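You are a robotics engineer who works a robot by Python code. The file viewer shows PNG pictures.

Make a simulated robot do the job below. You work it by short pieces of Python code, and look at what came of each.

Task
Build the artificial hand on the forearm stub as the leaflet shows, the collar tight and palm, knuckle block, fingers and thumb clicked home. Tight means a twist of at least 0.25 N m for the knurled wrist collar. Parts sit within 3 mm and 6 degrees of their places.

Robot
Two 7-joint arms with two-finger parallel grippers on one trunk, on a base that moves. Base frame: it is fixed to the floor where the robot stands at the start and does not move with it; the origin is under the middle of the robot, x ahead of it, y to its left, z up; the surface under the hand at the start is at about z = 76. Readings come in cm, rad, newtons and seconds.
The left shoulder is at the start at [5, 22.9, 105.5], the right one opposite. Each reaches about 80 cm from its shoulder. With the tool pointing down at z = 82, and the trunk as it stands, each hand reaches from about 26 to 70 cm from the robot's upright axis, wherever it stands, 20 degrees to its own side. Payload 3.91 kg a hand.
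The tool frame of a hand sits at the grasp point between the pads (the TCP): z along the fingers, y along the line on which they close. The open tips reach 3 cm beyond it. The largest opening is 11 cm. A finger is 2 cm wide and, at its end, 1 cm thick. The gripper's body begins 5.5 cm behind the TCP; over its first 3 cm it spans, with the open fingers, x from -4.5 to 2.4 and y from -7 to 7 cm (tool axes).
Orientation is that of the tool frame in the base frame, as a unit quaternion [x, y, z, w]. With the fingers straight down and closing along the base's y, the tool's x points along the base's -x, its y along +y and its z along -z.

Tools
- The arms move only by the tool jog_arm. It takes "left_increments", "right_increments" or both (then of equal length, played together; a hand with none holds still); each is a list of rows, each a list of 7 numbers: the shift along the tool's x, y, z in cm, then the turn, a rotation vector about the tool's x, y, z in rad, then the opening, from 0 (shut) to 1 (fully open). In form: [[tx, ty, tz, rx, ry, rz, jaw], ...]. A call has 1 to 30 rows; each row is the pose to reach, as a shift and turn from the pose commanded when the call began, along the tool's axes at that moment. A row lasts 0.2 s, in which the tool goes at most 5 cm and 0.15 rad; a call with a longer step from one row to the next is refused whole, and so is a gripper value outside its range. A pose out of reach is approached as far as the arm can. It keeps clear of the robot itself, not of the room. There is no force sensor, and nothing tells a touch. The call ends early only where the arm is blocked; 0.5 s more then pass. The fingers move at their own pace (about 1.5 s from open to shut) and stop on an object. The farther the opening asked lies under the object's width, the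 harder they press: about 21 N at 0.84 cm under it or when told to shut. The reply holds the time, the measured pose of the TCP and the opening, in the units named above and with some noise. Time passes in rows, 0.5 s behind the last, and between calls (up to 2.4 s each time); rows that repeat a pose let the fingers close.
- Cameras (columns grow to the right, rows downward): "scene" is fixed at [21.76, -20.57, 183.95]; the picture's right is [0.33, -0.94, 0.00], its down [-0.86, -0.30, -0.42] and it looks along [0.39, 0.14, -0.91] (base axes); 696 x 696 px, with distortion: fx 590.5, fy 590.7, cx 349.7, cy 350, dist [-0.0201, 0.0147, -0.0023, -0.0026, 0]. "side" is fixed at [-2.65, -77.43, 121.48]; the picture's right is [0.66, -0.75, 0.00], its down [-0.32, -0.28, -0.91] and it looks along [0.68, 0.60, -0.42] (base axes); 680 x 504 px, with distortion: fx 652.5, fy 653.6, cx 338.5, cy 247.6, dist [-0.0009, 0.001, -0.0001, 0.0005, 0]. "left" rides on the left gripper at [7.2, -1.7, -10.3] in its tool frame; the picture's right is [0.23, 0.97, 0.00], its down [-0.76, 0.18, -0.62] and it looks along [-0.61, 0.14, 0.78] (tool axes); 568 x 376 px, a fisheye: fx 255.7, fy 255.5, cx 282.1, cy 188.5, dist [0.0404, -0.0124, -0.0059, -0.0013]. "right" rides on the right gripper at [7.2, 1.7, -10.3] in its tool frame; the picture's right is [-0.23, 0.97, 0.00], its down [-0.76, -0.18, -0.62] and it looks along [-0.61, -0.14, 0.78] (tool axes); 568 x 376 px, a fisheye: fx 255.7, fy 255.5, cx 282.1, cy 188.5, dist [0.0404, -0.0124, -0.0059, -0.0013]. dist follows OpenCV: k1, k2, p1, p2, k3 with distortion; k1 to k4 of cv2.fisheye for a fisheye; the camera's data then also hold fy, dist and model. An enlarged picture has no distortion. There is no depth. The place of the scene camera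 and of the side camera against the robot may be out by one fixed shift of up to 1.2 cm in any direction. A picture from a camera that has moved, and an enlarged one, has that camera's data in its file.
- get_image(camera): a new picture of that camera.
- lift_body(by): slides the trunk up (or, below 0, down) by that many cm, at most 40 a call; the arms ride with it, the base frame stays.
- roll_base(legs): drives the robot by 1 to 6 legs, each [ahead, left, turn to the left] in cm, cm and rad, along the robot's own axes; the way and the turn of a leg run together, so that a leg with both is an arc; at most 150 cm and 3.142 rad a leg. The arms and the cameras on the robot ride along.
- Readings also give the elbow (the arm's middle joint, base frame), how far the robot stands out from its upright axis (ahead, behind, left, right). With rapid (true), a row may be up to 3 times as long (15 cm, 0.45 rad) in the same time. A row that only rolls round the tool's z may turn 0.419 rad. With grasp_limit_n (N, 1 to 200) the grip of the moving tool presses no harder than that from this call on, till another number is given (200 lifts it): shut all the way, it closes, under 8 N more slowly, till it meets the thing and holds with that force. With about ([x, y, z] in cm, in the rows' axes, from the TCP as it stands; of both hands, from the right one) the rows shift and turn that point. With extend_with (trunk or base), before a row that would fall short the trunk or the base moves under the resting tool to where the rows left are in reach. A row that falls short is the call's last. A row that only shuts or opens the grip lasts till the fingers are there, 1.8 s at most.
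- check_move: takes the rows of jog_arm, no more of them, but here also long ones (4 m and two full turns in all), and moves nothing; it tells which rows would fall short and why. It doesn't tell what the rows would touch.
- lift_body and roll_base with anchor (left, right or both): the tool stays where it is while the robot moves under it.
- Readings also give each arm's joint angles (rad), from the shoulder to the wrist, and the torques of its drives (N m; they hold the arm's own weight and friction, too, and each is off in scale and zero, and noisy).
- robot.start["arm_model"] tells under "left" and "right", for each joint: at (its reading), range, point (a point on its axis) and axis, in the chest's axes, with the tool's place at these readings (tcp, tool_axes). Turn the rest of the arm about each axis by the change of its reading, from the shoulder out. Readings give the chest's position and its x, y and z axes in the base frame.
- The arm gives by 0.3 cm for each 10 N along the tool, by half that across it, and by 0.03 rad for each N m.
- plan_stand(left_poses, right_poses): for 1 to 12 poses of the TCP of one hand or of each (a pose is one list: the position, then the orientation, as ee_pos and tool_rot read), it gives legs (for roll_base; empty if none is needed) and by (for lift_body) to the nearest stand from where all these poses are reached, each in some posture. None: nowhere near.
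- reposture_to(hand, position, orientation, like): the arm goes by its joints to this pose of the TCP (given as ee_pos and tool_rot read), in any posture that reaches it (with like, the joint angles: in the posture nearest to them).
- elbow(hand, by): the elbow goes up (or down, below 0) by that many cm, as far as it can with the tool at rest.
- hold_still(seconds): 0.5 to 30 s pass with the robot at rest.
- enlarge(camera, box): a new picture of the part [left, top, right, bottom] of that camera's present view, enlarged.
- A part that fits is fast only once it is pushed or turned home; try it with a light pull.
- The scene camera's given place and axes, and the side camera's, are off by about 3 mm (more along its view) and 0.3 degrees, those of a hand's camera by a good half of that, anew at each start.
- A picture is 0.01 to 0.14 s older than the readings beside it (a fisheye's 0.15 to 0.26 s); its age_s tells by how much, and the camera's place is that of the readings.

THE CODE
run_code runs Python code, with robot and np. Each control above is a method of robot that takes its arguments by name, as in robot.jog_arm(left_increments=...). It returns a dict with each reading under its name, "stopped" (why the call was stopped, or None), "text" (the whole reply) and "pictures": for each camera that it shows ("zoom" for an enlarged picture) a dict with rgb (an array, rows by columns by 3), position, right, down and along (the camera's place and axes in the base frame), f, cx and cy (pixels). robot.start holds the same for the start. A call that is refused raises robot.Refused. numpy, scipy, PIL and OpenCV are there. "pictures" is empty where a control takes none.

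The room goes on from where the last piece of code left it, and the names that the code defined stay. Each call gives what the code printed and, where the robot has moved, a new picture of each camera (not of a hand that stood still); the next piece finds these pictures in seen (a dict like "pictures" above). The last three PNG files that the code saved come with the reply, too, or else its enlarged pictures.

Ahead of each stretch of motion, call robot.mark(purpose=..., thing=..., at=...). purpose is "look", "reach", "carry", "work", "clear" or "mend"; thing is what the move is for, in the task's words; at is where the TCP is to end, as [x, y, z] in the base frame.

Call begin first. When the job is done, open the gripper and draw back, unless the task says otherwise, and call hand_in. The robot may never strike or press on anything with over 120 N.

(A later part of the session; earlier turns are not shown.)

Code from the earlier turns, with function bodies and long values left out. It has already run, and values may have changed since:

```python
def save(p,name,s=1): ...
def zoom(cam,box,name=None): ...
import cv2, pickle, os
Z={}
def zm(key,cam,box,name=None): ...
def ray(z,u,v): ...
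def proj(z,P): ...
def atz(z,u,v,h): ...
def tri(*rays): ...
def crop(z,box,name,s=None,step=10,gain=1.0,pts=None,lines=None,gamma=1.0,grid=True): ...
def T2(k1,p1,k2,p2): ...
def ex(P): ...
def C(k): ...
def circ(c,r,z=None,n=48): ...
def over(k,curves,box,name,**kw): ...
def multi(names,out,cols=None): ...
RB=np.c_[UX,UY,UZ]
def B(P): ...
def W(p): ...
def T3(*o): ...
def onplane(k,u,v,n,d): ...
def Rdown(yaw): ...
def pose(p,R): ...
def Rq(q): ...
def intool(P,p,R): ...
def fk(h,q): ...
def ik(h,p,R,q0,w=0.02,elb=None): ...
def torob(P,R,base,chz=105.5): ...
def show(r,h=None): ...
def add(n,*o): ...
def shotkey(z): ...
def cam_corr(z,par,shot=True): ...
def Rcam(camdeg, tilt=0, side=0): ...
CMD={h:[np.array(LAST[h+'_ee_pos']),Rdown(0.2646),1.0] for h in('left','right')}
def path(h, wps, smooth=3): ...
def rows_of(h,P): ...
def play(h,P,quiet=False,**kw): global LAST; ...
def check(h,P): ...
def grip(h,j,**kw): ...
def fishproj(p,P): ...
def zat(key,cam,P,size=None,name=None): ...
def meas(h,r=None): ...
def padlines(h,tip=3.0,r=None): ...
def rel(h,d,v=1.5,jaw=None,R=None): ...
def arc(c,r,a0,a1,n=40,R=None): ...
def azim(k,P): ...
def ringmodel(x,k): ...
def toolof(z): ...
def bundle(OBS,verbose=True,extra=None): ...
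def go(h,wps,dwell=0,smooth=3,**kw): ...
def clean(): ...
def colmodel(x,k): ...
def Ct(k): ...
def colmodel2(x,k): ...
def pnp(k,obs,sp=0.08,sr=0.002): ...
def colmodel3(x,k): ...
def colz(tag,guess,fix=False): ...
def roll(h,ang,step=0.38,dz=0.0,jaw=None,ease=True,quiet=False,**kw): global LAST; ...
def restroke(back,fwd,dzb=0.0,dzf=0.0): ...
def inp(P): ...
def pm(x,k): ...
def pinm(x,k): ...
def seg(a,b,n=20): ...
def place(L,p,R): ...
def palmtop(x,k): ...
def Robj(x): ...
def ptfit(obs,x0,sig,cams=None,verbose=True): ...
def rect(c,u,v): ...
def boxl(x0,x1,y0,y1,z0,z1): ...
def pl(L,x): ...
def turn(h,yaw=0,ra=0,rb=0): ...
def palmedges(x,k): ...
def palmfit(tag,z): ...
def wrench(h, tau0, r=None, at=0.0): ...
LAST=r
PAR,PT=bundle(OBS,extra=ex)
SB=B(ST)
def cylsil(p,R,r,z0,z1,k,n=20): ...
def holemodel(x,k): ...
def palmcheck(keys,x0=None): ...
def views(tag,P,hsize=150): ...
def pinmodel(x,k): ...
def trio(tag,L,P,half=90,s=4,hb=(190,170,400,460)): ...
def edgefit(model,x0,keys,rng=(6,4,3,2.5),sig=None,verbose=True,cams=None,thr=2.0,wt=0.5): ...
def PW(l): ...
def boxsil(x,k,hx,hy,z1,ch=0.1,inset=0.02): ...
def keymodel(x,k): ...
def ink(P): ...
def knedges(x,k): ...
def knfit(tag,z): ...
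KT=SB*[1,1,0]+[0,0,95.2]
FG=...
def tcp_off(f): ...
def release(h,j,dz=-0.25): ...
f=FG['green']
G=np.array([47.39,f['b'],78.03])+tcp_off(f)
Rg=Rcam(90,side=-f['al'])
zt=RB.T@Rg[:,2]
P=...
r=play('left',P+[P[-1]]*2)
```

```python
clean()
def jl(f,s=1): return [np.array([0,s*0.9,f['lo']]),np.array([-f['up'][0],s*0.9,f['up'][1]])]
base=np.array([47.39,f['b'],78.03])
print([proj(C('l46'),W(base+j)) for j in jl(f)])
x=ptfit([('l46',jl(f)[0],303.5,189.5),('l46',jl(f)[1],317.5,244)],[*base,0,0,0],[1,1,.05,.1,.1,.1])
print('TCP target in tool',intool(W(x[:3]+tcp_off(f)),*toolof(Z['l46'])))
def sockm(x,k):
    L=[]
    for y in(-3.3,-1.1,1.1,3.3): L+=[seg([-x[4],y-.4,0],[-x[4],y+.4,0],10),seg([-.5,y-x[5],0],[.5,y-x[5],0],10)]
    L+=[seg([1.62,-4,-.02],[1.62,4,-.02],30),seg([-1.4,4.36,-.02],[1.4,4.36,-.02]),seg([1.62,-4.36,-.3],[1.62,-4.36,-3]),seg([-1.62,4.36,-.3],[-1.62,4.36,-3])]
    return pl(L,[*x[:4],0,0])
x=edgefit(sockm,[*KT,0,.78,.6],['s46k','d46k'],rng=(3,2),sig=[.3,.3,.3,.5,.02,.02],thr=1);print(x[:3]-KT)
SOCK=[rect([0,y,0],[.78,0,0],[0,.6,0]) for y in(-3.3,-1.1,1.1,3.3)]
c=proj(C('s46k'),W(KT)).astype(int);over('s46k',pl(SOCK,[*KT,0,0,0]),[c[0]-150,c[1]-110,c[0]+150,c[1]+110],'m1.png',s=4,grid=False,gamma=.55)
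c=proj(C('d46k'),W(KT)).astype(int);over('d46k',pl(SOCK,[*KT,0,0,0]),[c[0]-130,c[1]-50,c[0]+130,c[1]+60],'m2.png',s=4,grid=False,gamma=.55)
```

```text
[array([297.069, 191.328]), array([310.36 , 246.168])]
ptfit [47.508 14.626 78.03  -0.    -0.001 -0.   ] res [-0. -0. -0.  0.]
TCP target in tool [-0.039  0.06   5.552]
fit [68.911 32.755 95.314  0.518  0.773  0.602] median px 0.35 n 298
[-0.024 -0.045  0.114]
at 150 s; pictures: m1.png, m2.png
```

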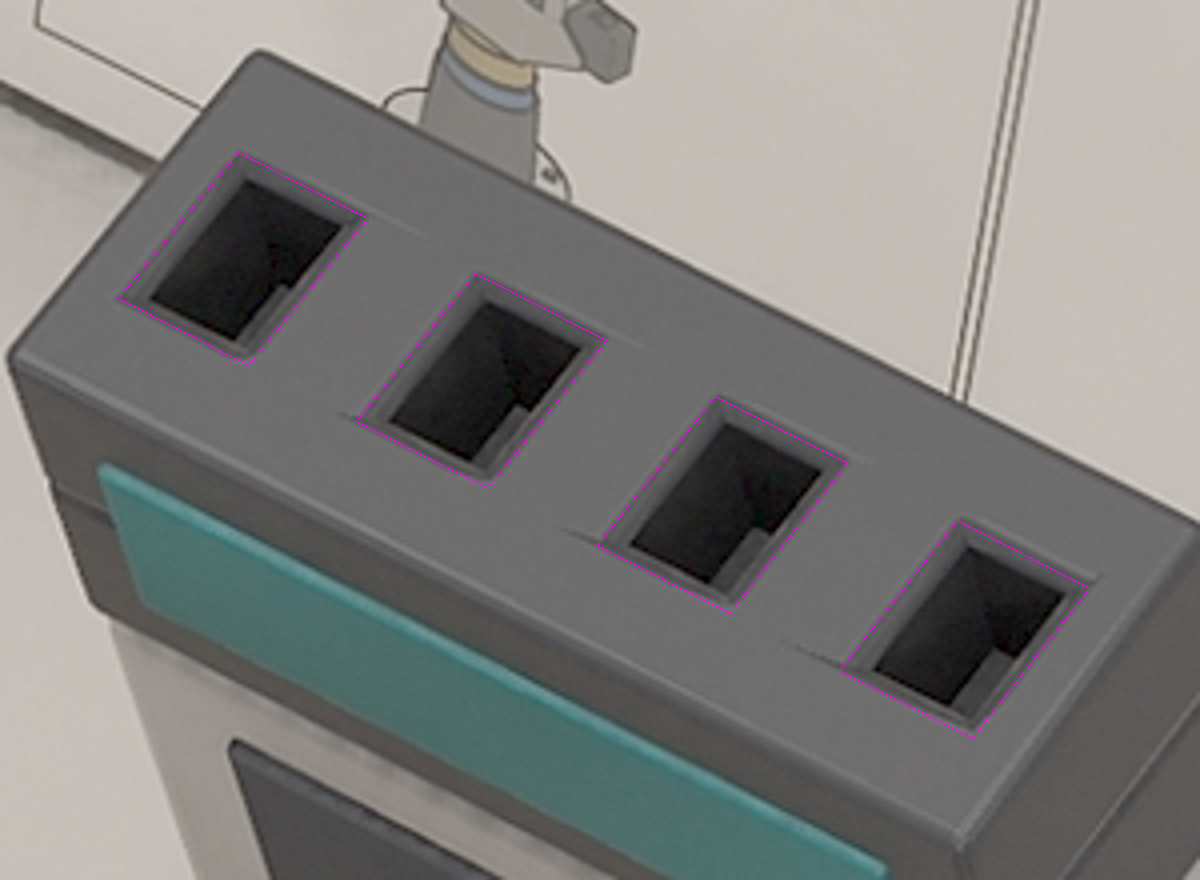

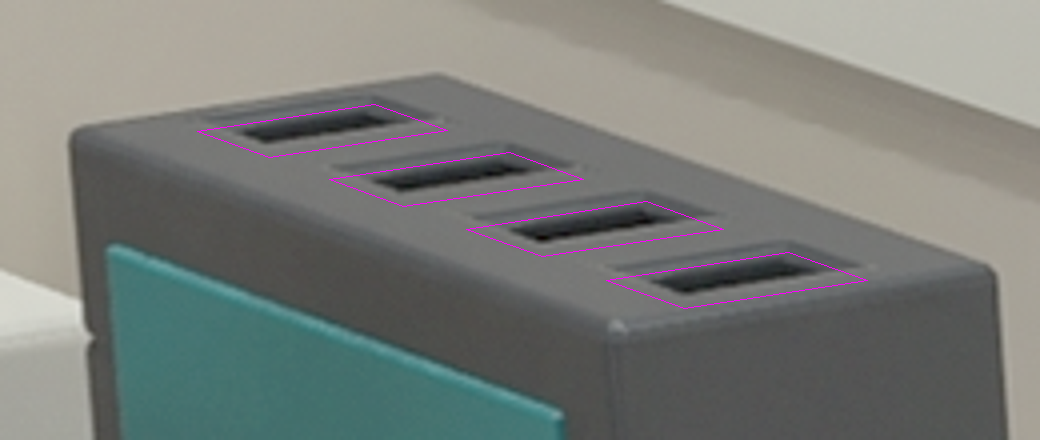

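```python
clean()
KT=np.array([68.912,32.757,95.31]);KY=0.4
def relt(h,d,v=1.5,jaw=None): return (CMD[h][0]+CMD[h][1]@np.array(d,float),None,jaw,v)
r=go('left',[relt('left',[-0.04,0.06,5.52],1.6,0.3)],dwell=1)
zat('l47','left',W(G),150,'l47.png');tb=r['left_joint torques']
r=play('left',[(CMD['left'][0],CMD['left'][1],0.0)]*2)
print('F',wrench('left',tb,at=2))
zat('l48','left',W(G),150,'l48.png');zat('s48','scene',W(G),name='s48.png')
```

```text
left bench [46.655 14.659 84.41 ] cam yaw 90.08 z [ 0.348  0.001 -0.937] open 3.38 
  q [1.653, 0.478, -1.777, 2.347, 1.166, -1.513, 0.34] tau [11.98, 0.06, 7.51, 0.13, -0.27, -0.1, -0.05] elbow [ 46.942  43.499 107.71 ]
clock 152.0 stopped None
  err bench [0.129 0.119 0.023] rot mrad [0.988 2.372 1.389]
left bench [46.616 14.652 84.41 ] cam yaw 90.08 z [ 0.345  0.001 -0.938] open 1.97 
  q [1.653, 0.478, -1.777, 2.346, 1.169, -1.513, 0.339] tau [11.6, 0.82, 7.53, -0.08, -0.7, -0.12, -0.04] elbow [ 46.942  43.499 107.71 ]
clock 152.9 stopped None
  err bench [0.09  0.112 0.023] rot mrad [0.723 5.144 1.341]
F [-2.51   0.596  1.612]
at 153 s; pictures: scene, left, side, l47.png, l48.png, s48.png
```

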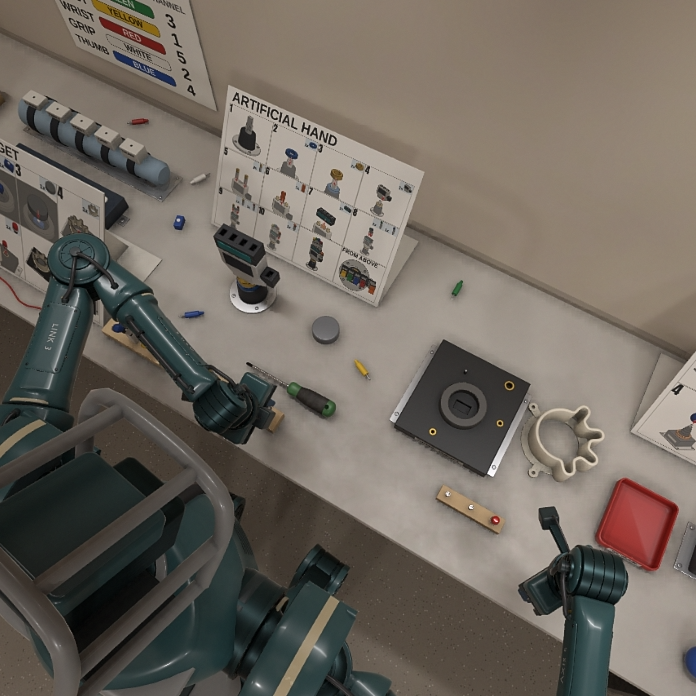

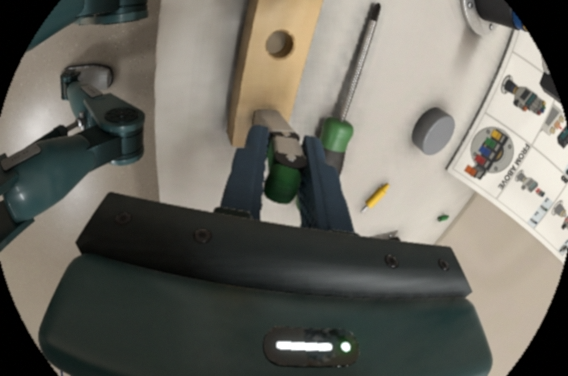

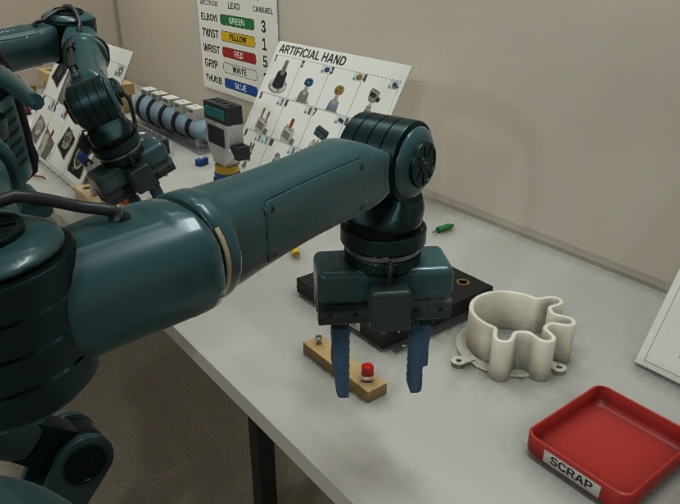

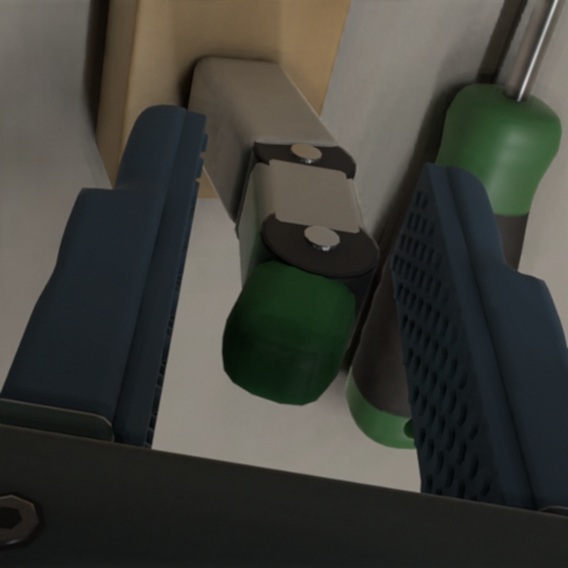

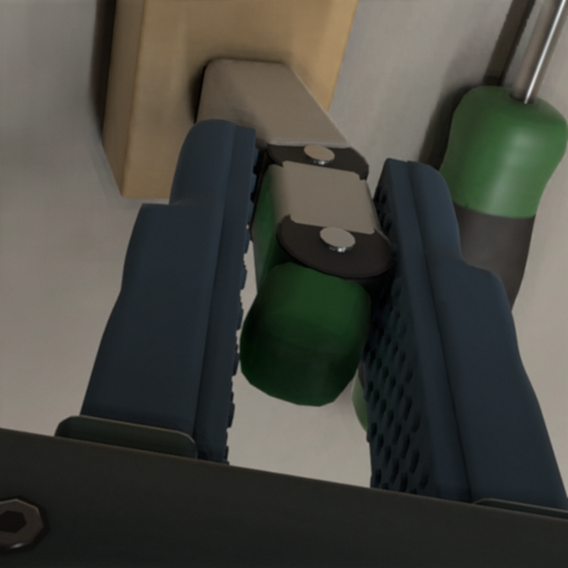

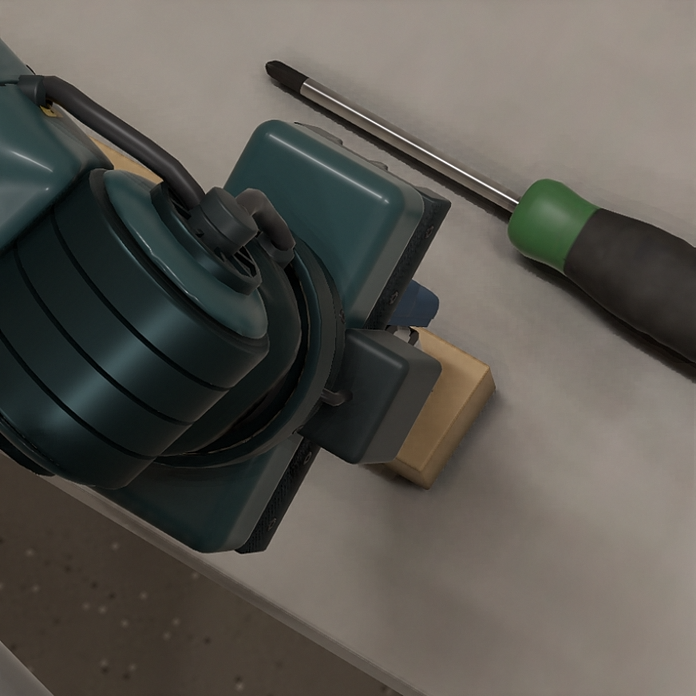

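```python
clean()
def slotp(f): return KT+[-f['slot']*np.sin(np.radians(KY)),f['slot'],0]
S=slotp(f)
robot.mark(purpose='carry',thing='green finger',at=[float(v) for v in W(S+tcp_off(f))])
Hv=S+tcp_off(f)+[0,0,2.4]
P=path('left',[rel('left',[-0.08,0,2.6],0.9),rel('left',[0.5,0,11],3),(W([59,25,105.5]),None,None,4),(W(Hv+[-1,-0.5,2]),None,None,3.5),(W(Hv),None,None,1.0)])
check('left',P)
r=play('left',P+[P[-1]]*2);TAUL=r['left_joint torques']
views('49',S+[0,0,1.5],150)
```

```text
19 every row is in reach
left bench [ 67.896  33.853 104.12 ] cam yaw 90.0 z [ 0.351  0.001 -0.936] open 1.97 
  q [1.888, 0.833, -1.506, 1.567, 1.541, -1.607, -0.836] tau [14.08, -1.23, 9.13, -1.01, -0.3, 0.2, 0.03] elbow [ 39.74   52.189 112.64 ]
clock 157.2 stopped None
  err bench [-0.081 -0.004  0.055] rot mrad [ 1.528 -0.624 -0.081]
at 157 s; pictures: scene, left, side, l.png, s.png, d.png
```

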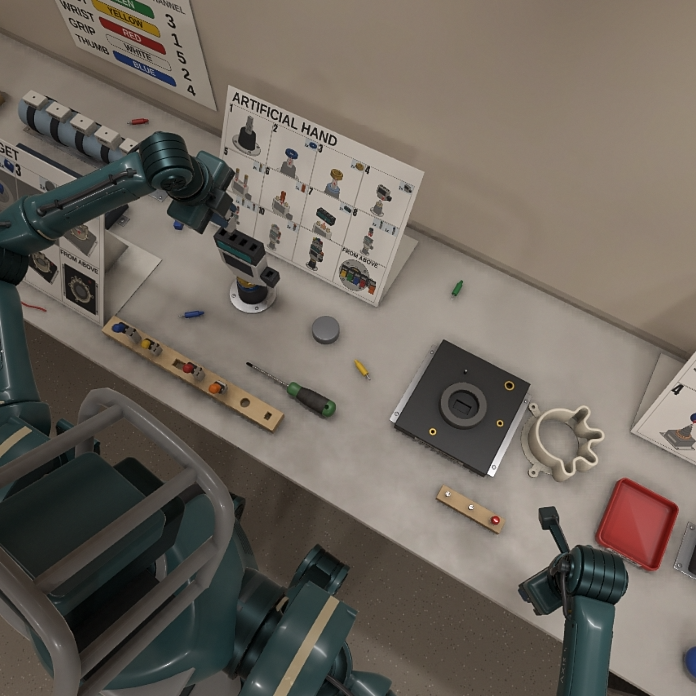

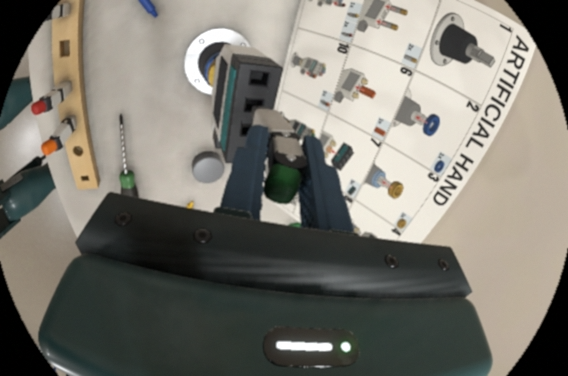

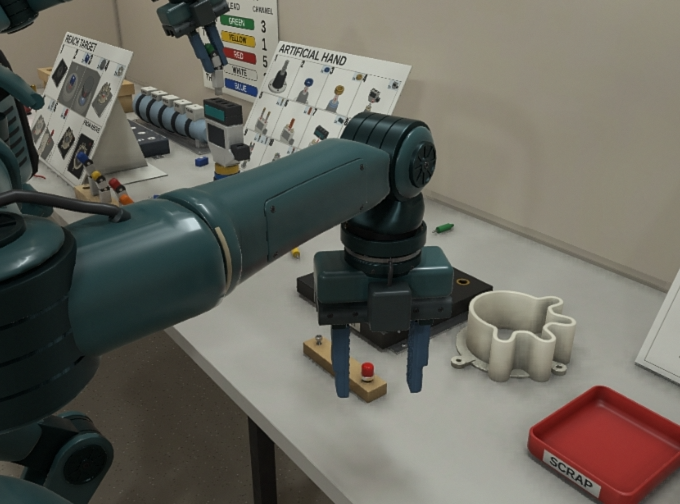

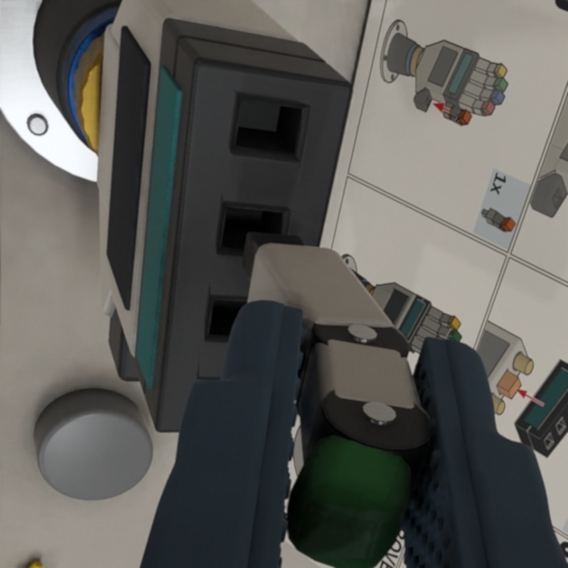

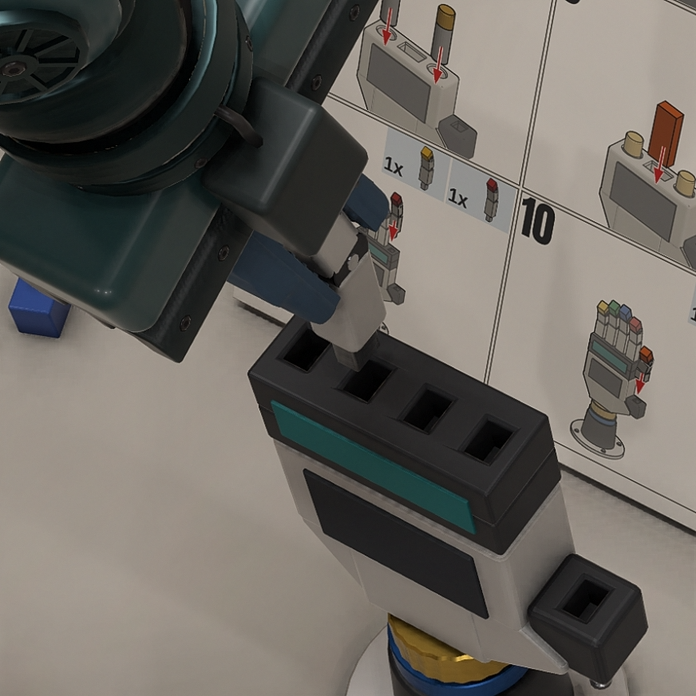

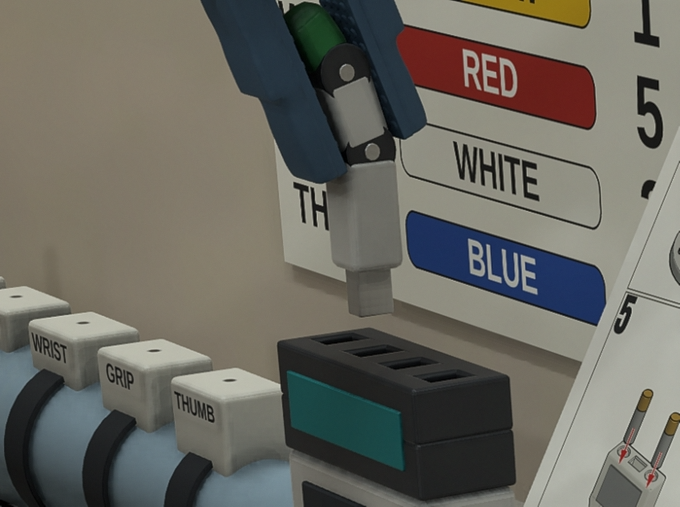

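```python
clean()
def FW(f): return boxl(-.58,.58,-.4,.4,0,-1.45)+boxl(-.82,.82,-.85,.85,0.1,f['lo']-.35)+[np.array([j,j+[0,0.01,0]]) for s in(1,-1) for j in jl(f,s)]
xg=[*(S+[0,0,2.4]),0,0,0]
def show3(tag,L,P,hb=(190,180,440,470),half=(80,110),s=5,grid=True):
    for k,n in(('s','m1.png'),('d','m2.png')):
        c=proj(C(k+tag),W(P)).astype(int);up=half[1]+(20 if k=='s' else 130)
        over(k+tag,L(k+tag),[c[0]-half[0],max(0,c[1]-up),c[0]+half[0],c[1]+40],n,s=s if k=='s' else 4,grid=grid,step=20,gamma=.6)
    over('l'+tag,L('l'+tag),hb,'m3.png',s=4,grid=grid,step=20,gamma=.6)
show3('49',lambda k:pl(FW(f),xg)+pl(SOCK,[*KT,KY,0,0]),S)
```

```text
at 157 s; pictures: m1.png, m2.png, m3.png
```

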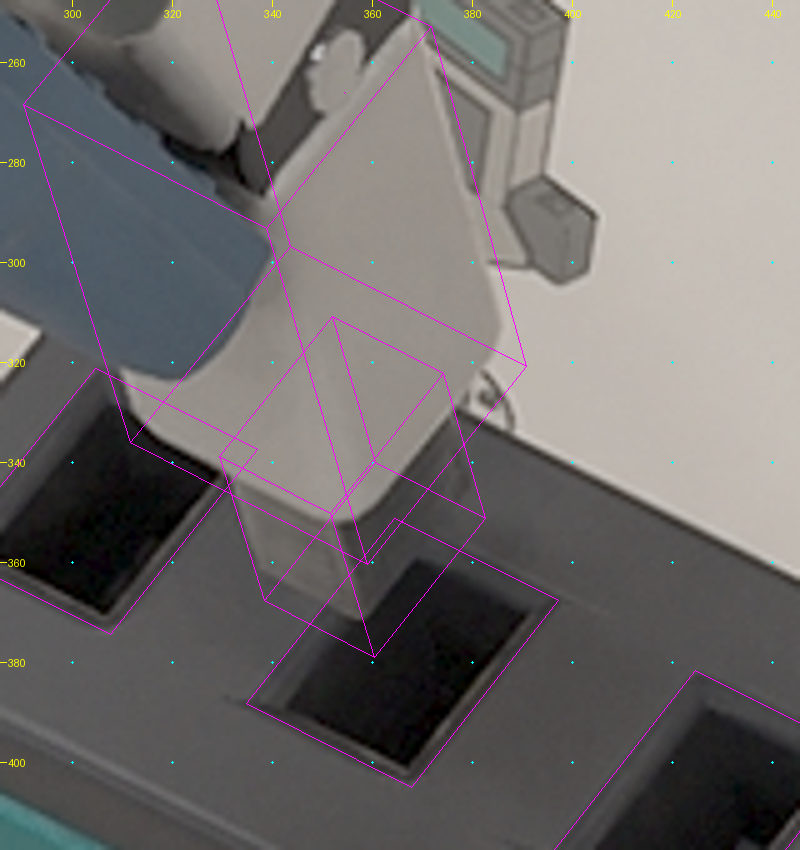

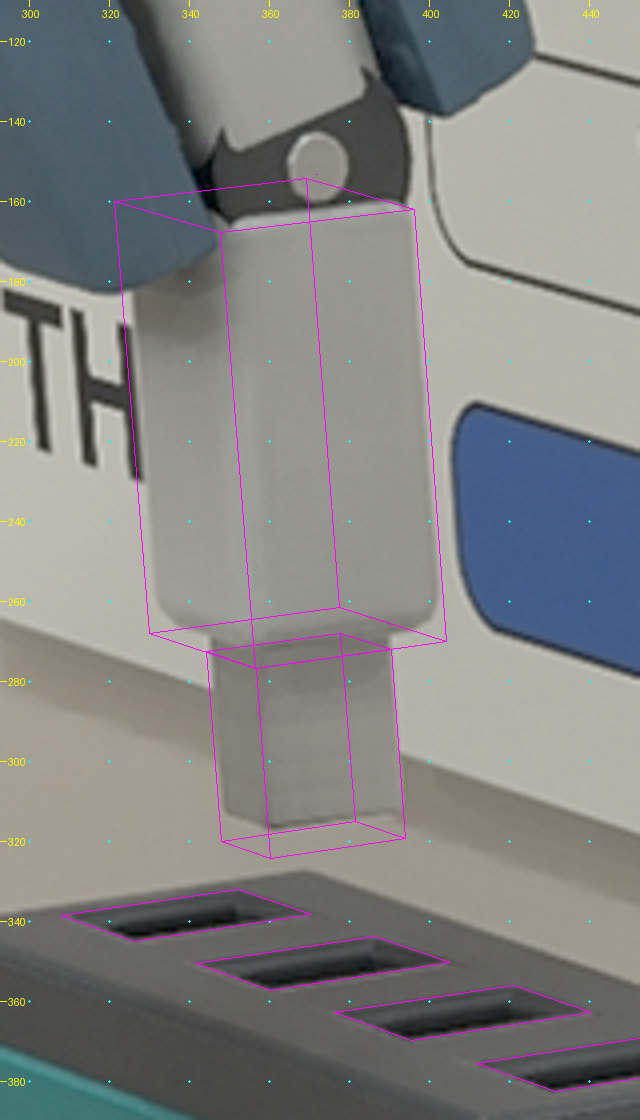

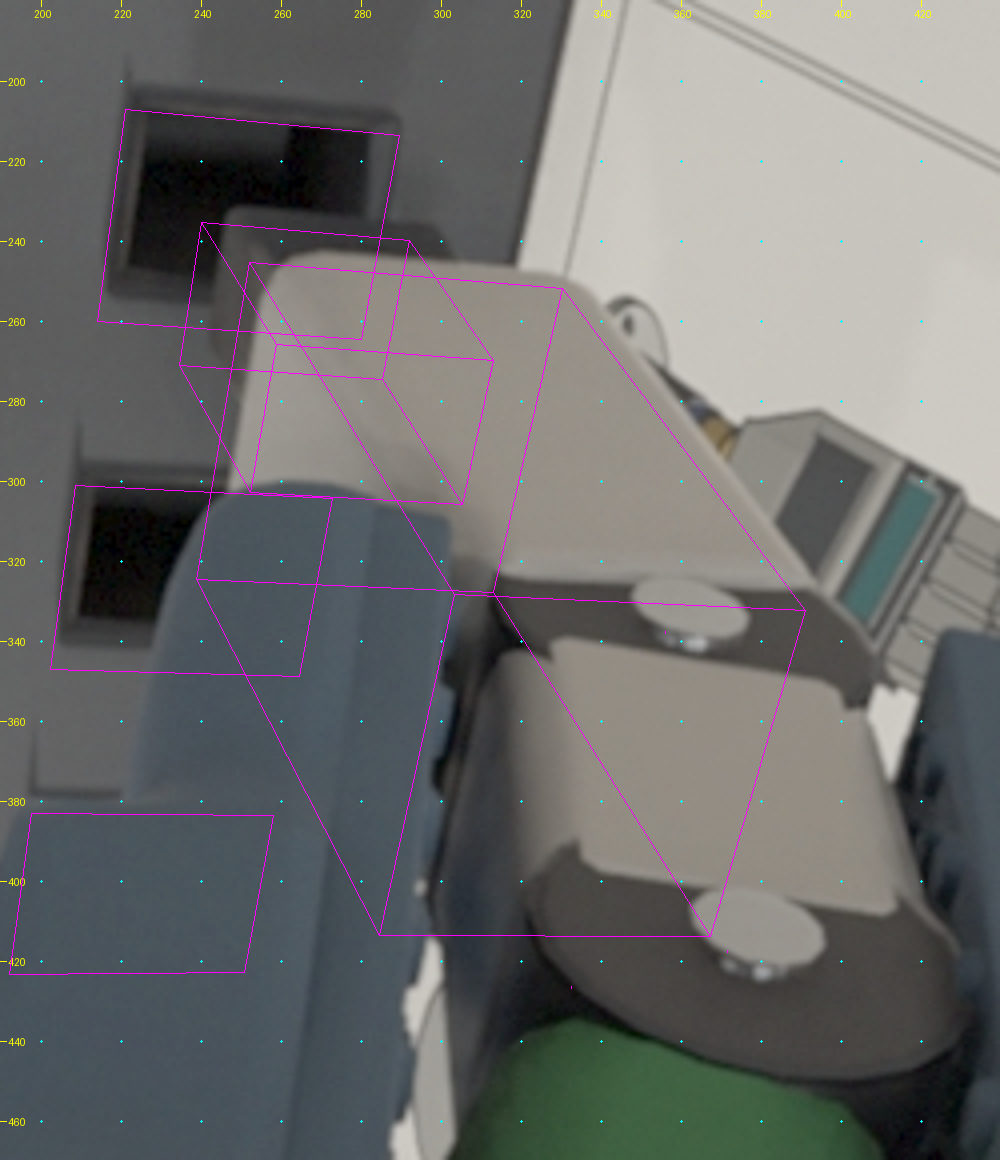

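```python
clean()
def sk(y,cx,cy): return W(KT)+Robj([0,0,0,KY,0,0])@[cx*.78,y+cy*.6,0]
pnp('l49',[(sk(1.1,-1,1),222,201),(sk(1.1,1,1),289.5,208),(sk(1.1,-1,-1),216,255),(sk(3.3,-1,1),238,92),(sk(3.3,1,1),307,103),(sk(3.3,1,-1),300,160),(sk(3.3,-1,-1),231,152),(PT['fs2'],38,124.5)])
def pg(cx,cy): return [cx*.57,cy*.39,-1.25]
of=[('d49',jl(f,-1)[0],372,151),('d49',jl(f,-1)[1],347,72),('d49',pg(-1,1),349,312.5),('d49',pg(-1,-1),360,316.5),('d49',pg(1,-1),393,312),
    ('s49',jl(f,-1)[0],353.5,262),('s49',pg(-1,1),338,362),('s49',pg(-1,-1),357.5,372),('s49',pg(1,-1),379,346)]
oh=[('l49',jl(f)[0],362,332),('l49',jl(f)[1],379,412),('l49',pg(-1,1),246.5,231),('l49',pg(1,1),298,235.5)]
for o in(of,of+oh):
    x=ptfit(o,xg,[1,1,1,1,2,2]);print('  peg end - socket',B(W(x[:3])+Robj(x)@[0,0,-1.25])-S)
```

```text
pnp [-0.032 -0.103  0.079] [-0.063 -0.313 -1.084] [ 0.4 -0.2  1.2 -0.6 -0.7 -1.1 -1.  -0.3  3.  -0.2 -0.9  1.7 -2.2  1.3  0.1 -0.5]
ptfit [68.95  33.922 97.73  -0.084 -0.693  0.541] res [ 0.5  0.4 -0.   0.2 -0.9 -0.2  0.1 -0.3  0.1 -0.2 -0.5  0.1 -1.2 -0.3  0.7  0.6  1.2 -0.4]
  peg end - socket [0.033 0.05  1.17 ]
ptfit [68.935 33.902 97.76  -0.272  0.52   0.254] res [ 1.   0.6  0.9  0.7 -1.4 -1.3 -0.4 -0.9 -0.3 -1.   1.5  2.2 -1.8 -0.9  0.2  0.3  0.8 -0.8 -0.2 -1.  -0.3 -0.8  0.2  0.6  0.   0.9]
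  peg end - socket [0.025 0.056 1.2  ]
at 157 s; pictures: none, as the robot has not moved
```

```python
clean()
def insert(dab,h,name,S,push=0.85,R=None,peg=1.42):
    global TAUL
    r=go('left',[rel('left',[dab[0],dab[1],-max(h-0.35,0.1)],0.3,R=R),rel('left',[dab[0],dab[1],-h-0.55],0.3)],smooth=1)
    F=wrench('left',TAUL,at=7);print('F',F)
    if F[2]>4: return False
    robot.mark(purpose='work',thing=name,at=[float(v) for v in CMD['left'][0]-[0,0,peg-0.55]])
    r=go('left',[rel('left',[np.clip(F[0]*0.03,-.1,.1),np.clip(F[1]*0.03,-.1,.1),-(peg-0.55)-push],0.3)],smooth=1)
    print('F',wrench('left',TAUL,at=7));return True
ok=insert([-0.06,-0.055],1.19,'green finger',S)
views('50',S+[0,0,1.5],150)
xs=[*(S+[0,0,-0.17]),0,0,0]
show3('50',lambda k:pl(FW(f),xs),S)
```

```text
left bench [ 67.921  33.828 102.49 ] cam yaw 90.17 z [ 0.352  0.003 -0.936] open 1.97 
  q [1.857, 0.85, -1.511, 1.6, 1.52, -1.578, -0.819] tau [12.38, -0.35, 7.41, -0.94, -0.1, 0.15, 0.02] elbow [ 39.44   52.793 112.23 ]
clock 158.7 stopped None
  err bench [0.004 0.026 0.165] rot mrad [ 2.546 -1.925  2.965]
F [-0.872  0.345  4.194]
at 159 s; pictures: scene, left, side, m1.png, m2.png, m3.png
```

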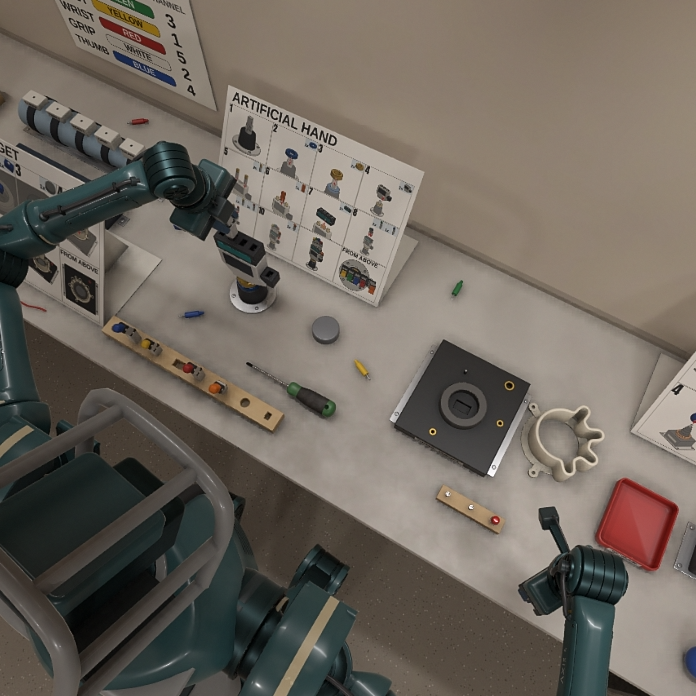

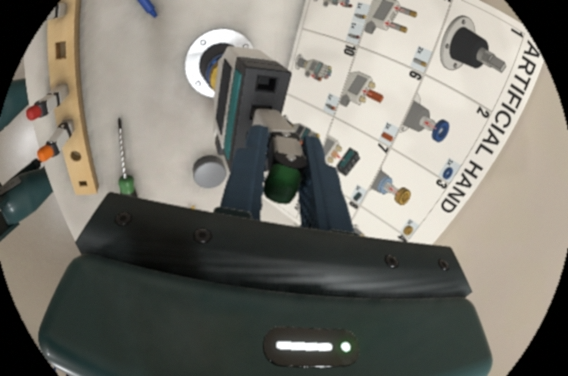

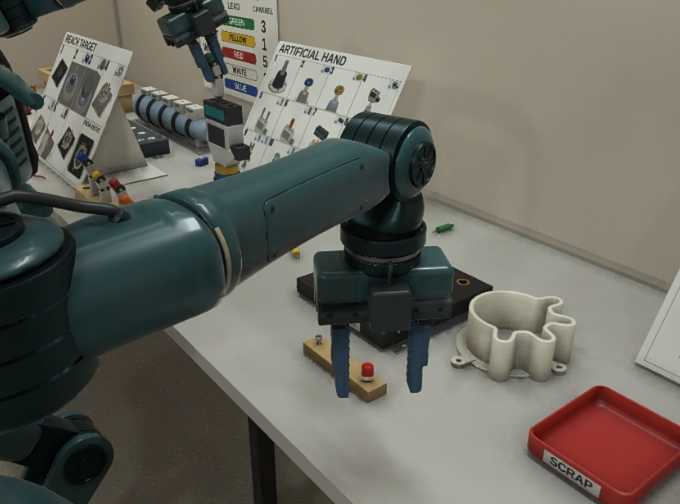

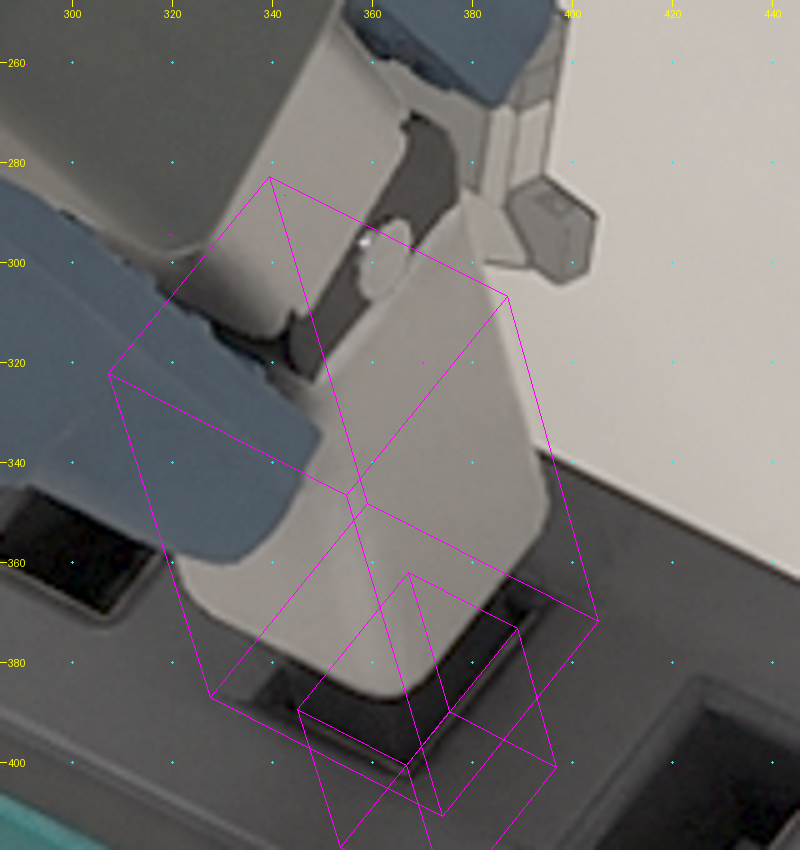

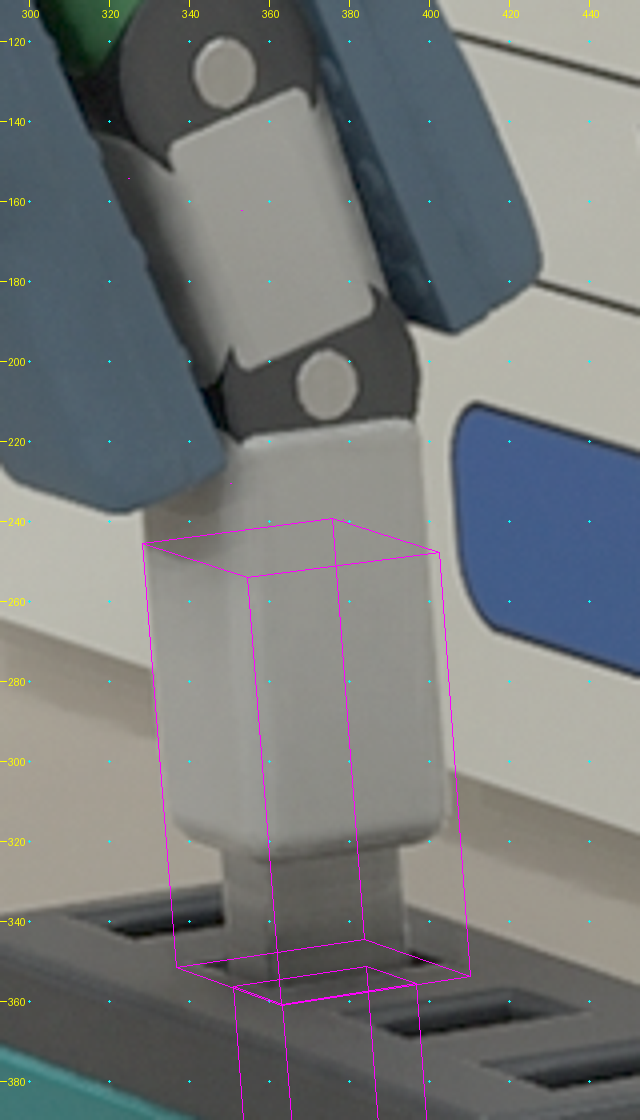

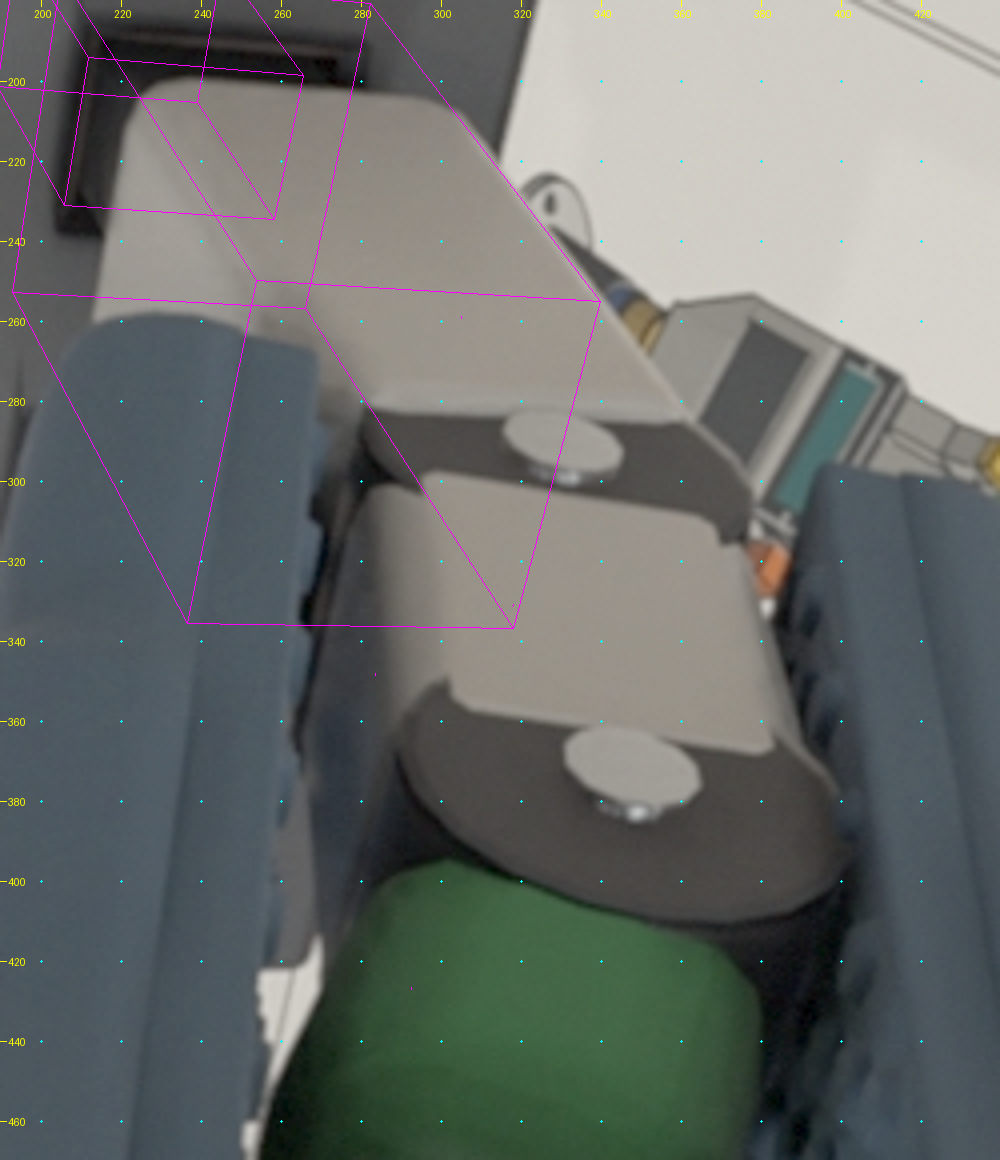

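```python
clean()
robot.mark(purpose='work',thing='green finger',at=[float(v) for v in CMD['left'][0]-[0,0,0.9]])
r=go('left',[rel('left',[0,0,-1.7],0.3)],smooth=1);print('F',wrench('left',TAUL,at=7))
def pinpos(tag,f,S,dz=-0.17,keys=('d',)):
    # fit the right-hand joint pins (bright discs) in the side view
    def m(x,k):
        L=[]
        for j in jl(f,-1):
            t=np.linspace(0,2*np.pi,30);L.append(j+np.c_[0.26*np.cos(t),0*t,0.26*np.sin(t)])
        return pl(L,[x[0],S[1],x[1],0,0,x[2]])
    x=edgefit(m,[S[0],S[2]+dz,0],['d'+tag],rng=(8,5,3,2),sig=[.3,.5,2]);print('base - socket a,z',round(x[0]-S[0],3),round(x[1]-S[2],3),'pitch',round(x[2],2))
    c=proj(C('d'+tag),W(S)).astype(int);over('d'+tag,m(x,'d'+tag),[c[0]-120,max(0,c[1]-290),c[0]+150,c[1]+70],'m1.png',s=3,grid=False,gamma=.7)
    return x
zat('d51','side',W(S+[0,0,2.5]),name='d.png');os.remove('d.png');x=pinpos('51',f,S)
```

```text
left bench [ 67.767  33.727 101.6  ] cam yaw 90.08 z [ 0.361  0.003 -0.932] open 1.97 
  q [1.838, 0.862, -1.513, 1.625, 1.499, -1.557, -0.805] tau [5.06, -1.05, 1.5, 0.97, 1.23, -0.14, 0.13] elbow [ 39.587  53.035 111.44 ]
clock 160.1 stopped None
  err bench [-0.149 -0.075  0.975] rot mrad [  2.364 -11.98    1.364]
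F [-2.354  3.15  19.961]
fit [68.816 95.218 -0.376] median px 0.32 n 60
base - socket a,z -0.088 -0.092 pitch -0.38
at 160 s; pictures: scene, left, side, m1.png
```

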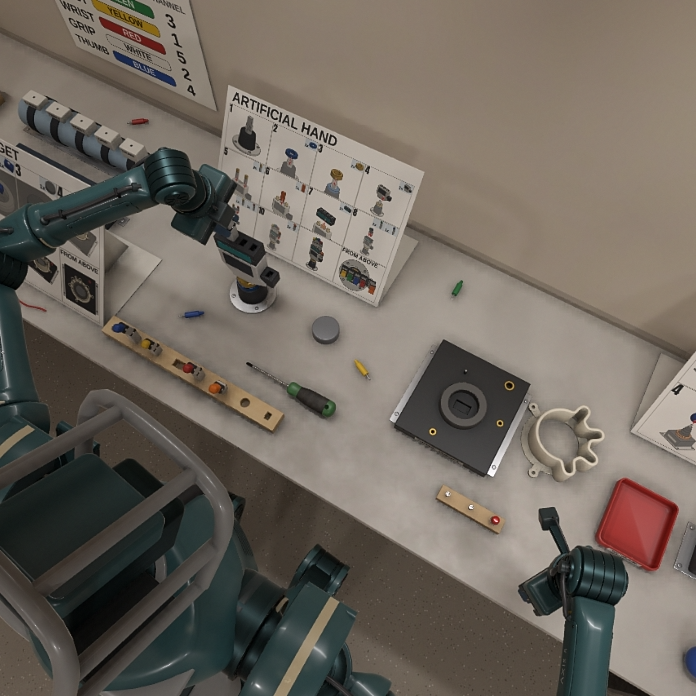

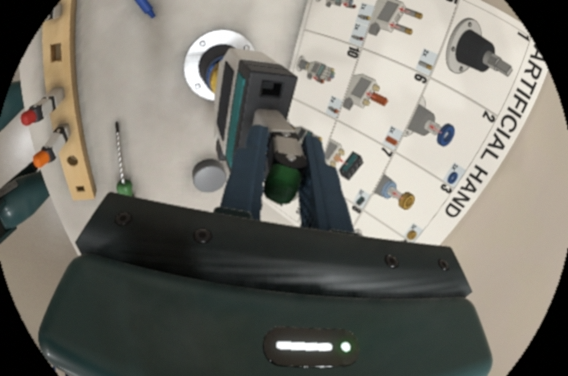

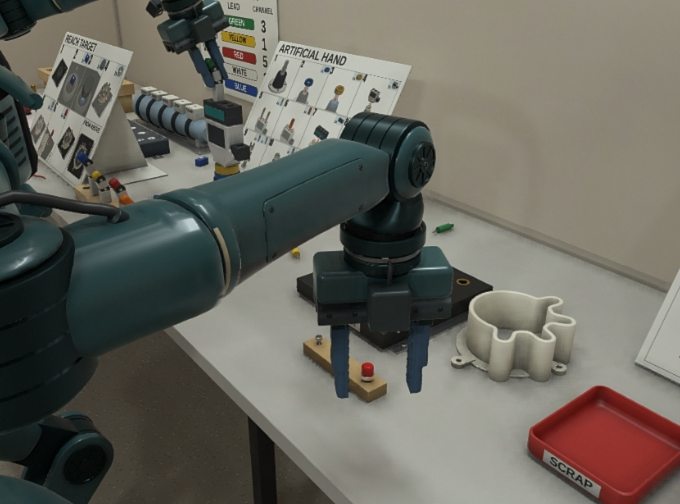

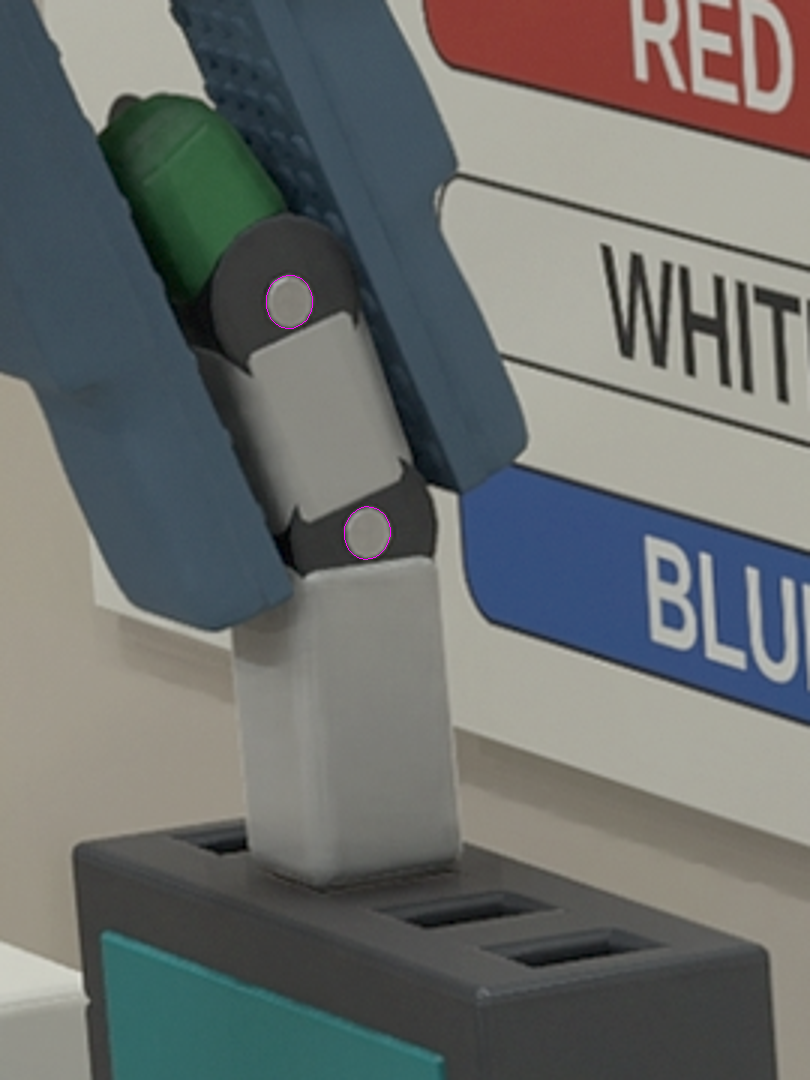

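```python
clean()
def pull(tag,f,S,extra=0.22,dz=-0.1):
    e=LAST['left_ee_pos'][2]-CMD['left'][0][2]
    r=go('left',[rel('left',[0,0,e+extra],0.45)],smooth=1);F=wrench('left',TAUL,at=7);print('F',F)
    zat('d'+tag,'side',W(S+[0,0,2.5]),name='d.png');os.remove('d.png');return F,pinpos(tag,f,S,dz)
F,x=pull('52',f,S)
```

```text
left bench [ 67.944  33.812 101.6  ] cam yaw 90.08 z [ 0.348  0.001 -0.937] open 1.97 
  q [1.838, 0.855, -1.51, 1.613, 1.51, -1.569, -0.813] tau [15.85, -0.75, 10.65, -1.69, -0.4, -0.02, -0.04] elbow [ 39.324  52.76  111.25 ]
clock 160.9 stopped None
  err bench [ 0.028  0.01  -0.22 ] rot mrad [0.988 2.372 1.389]
F [ 1.941 -0.871 -4.33 ]
fit [68.819 95.225  0.144] median px 0.24 n 60
base - socket a,z -0.085 -0.085 pitch 0.14
at 161 s; pictures: scene, side, m1.png
```

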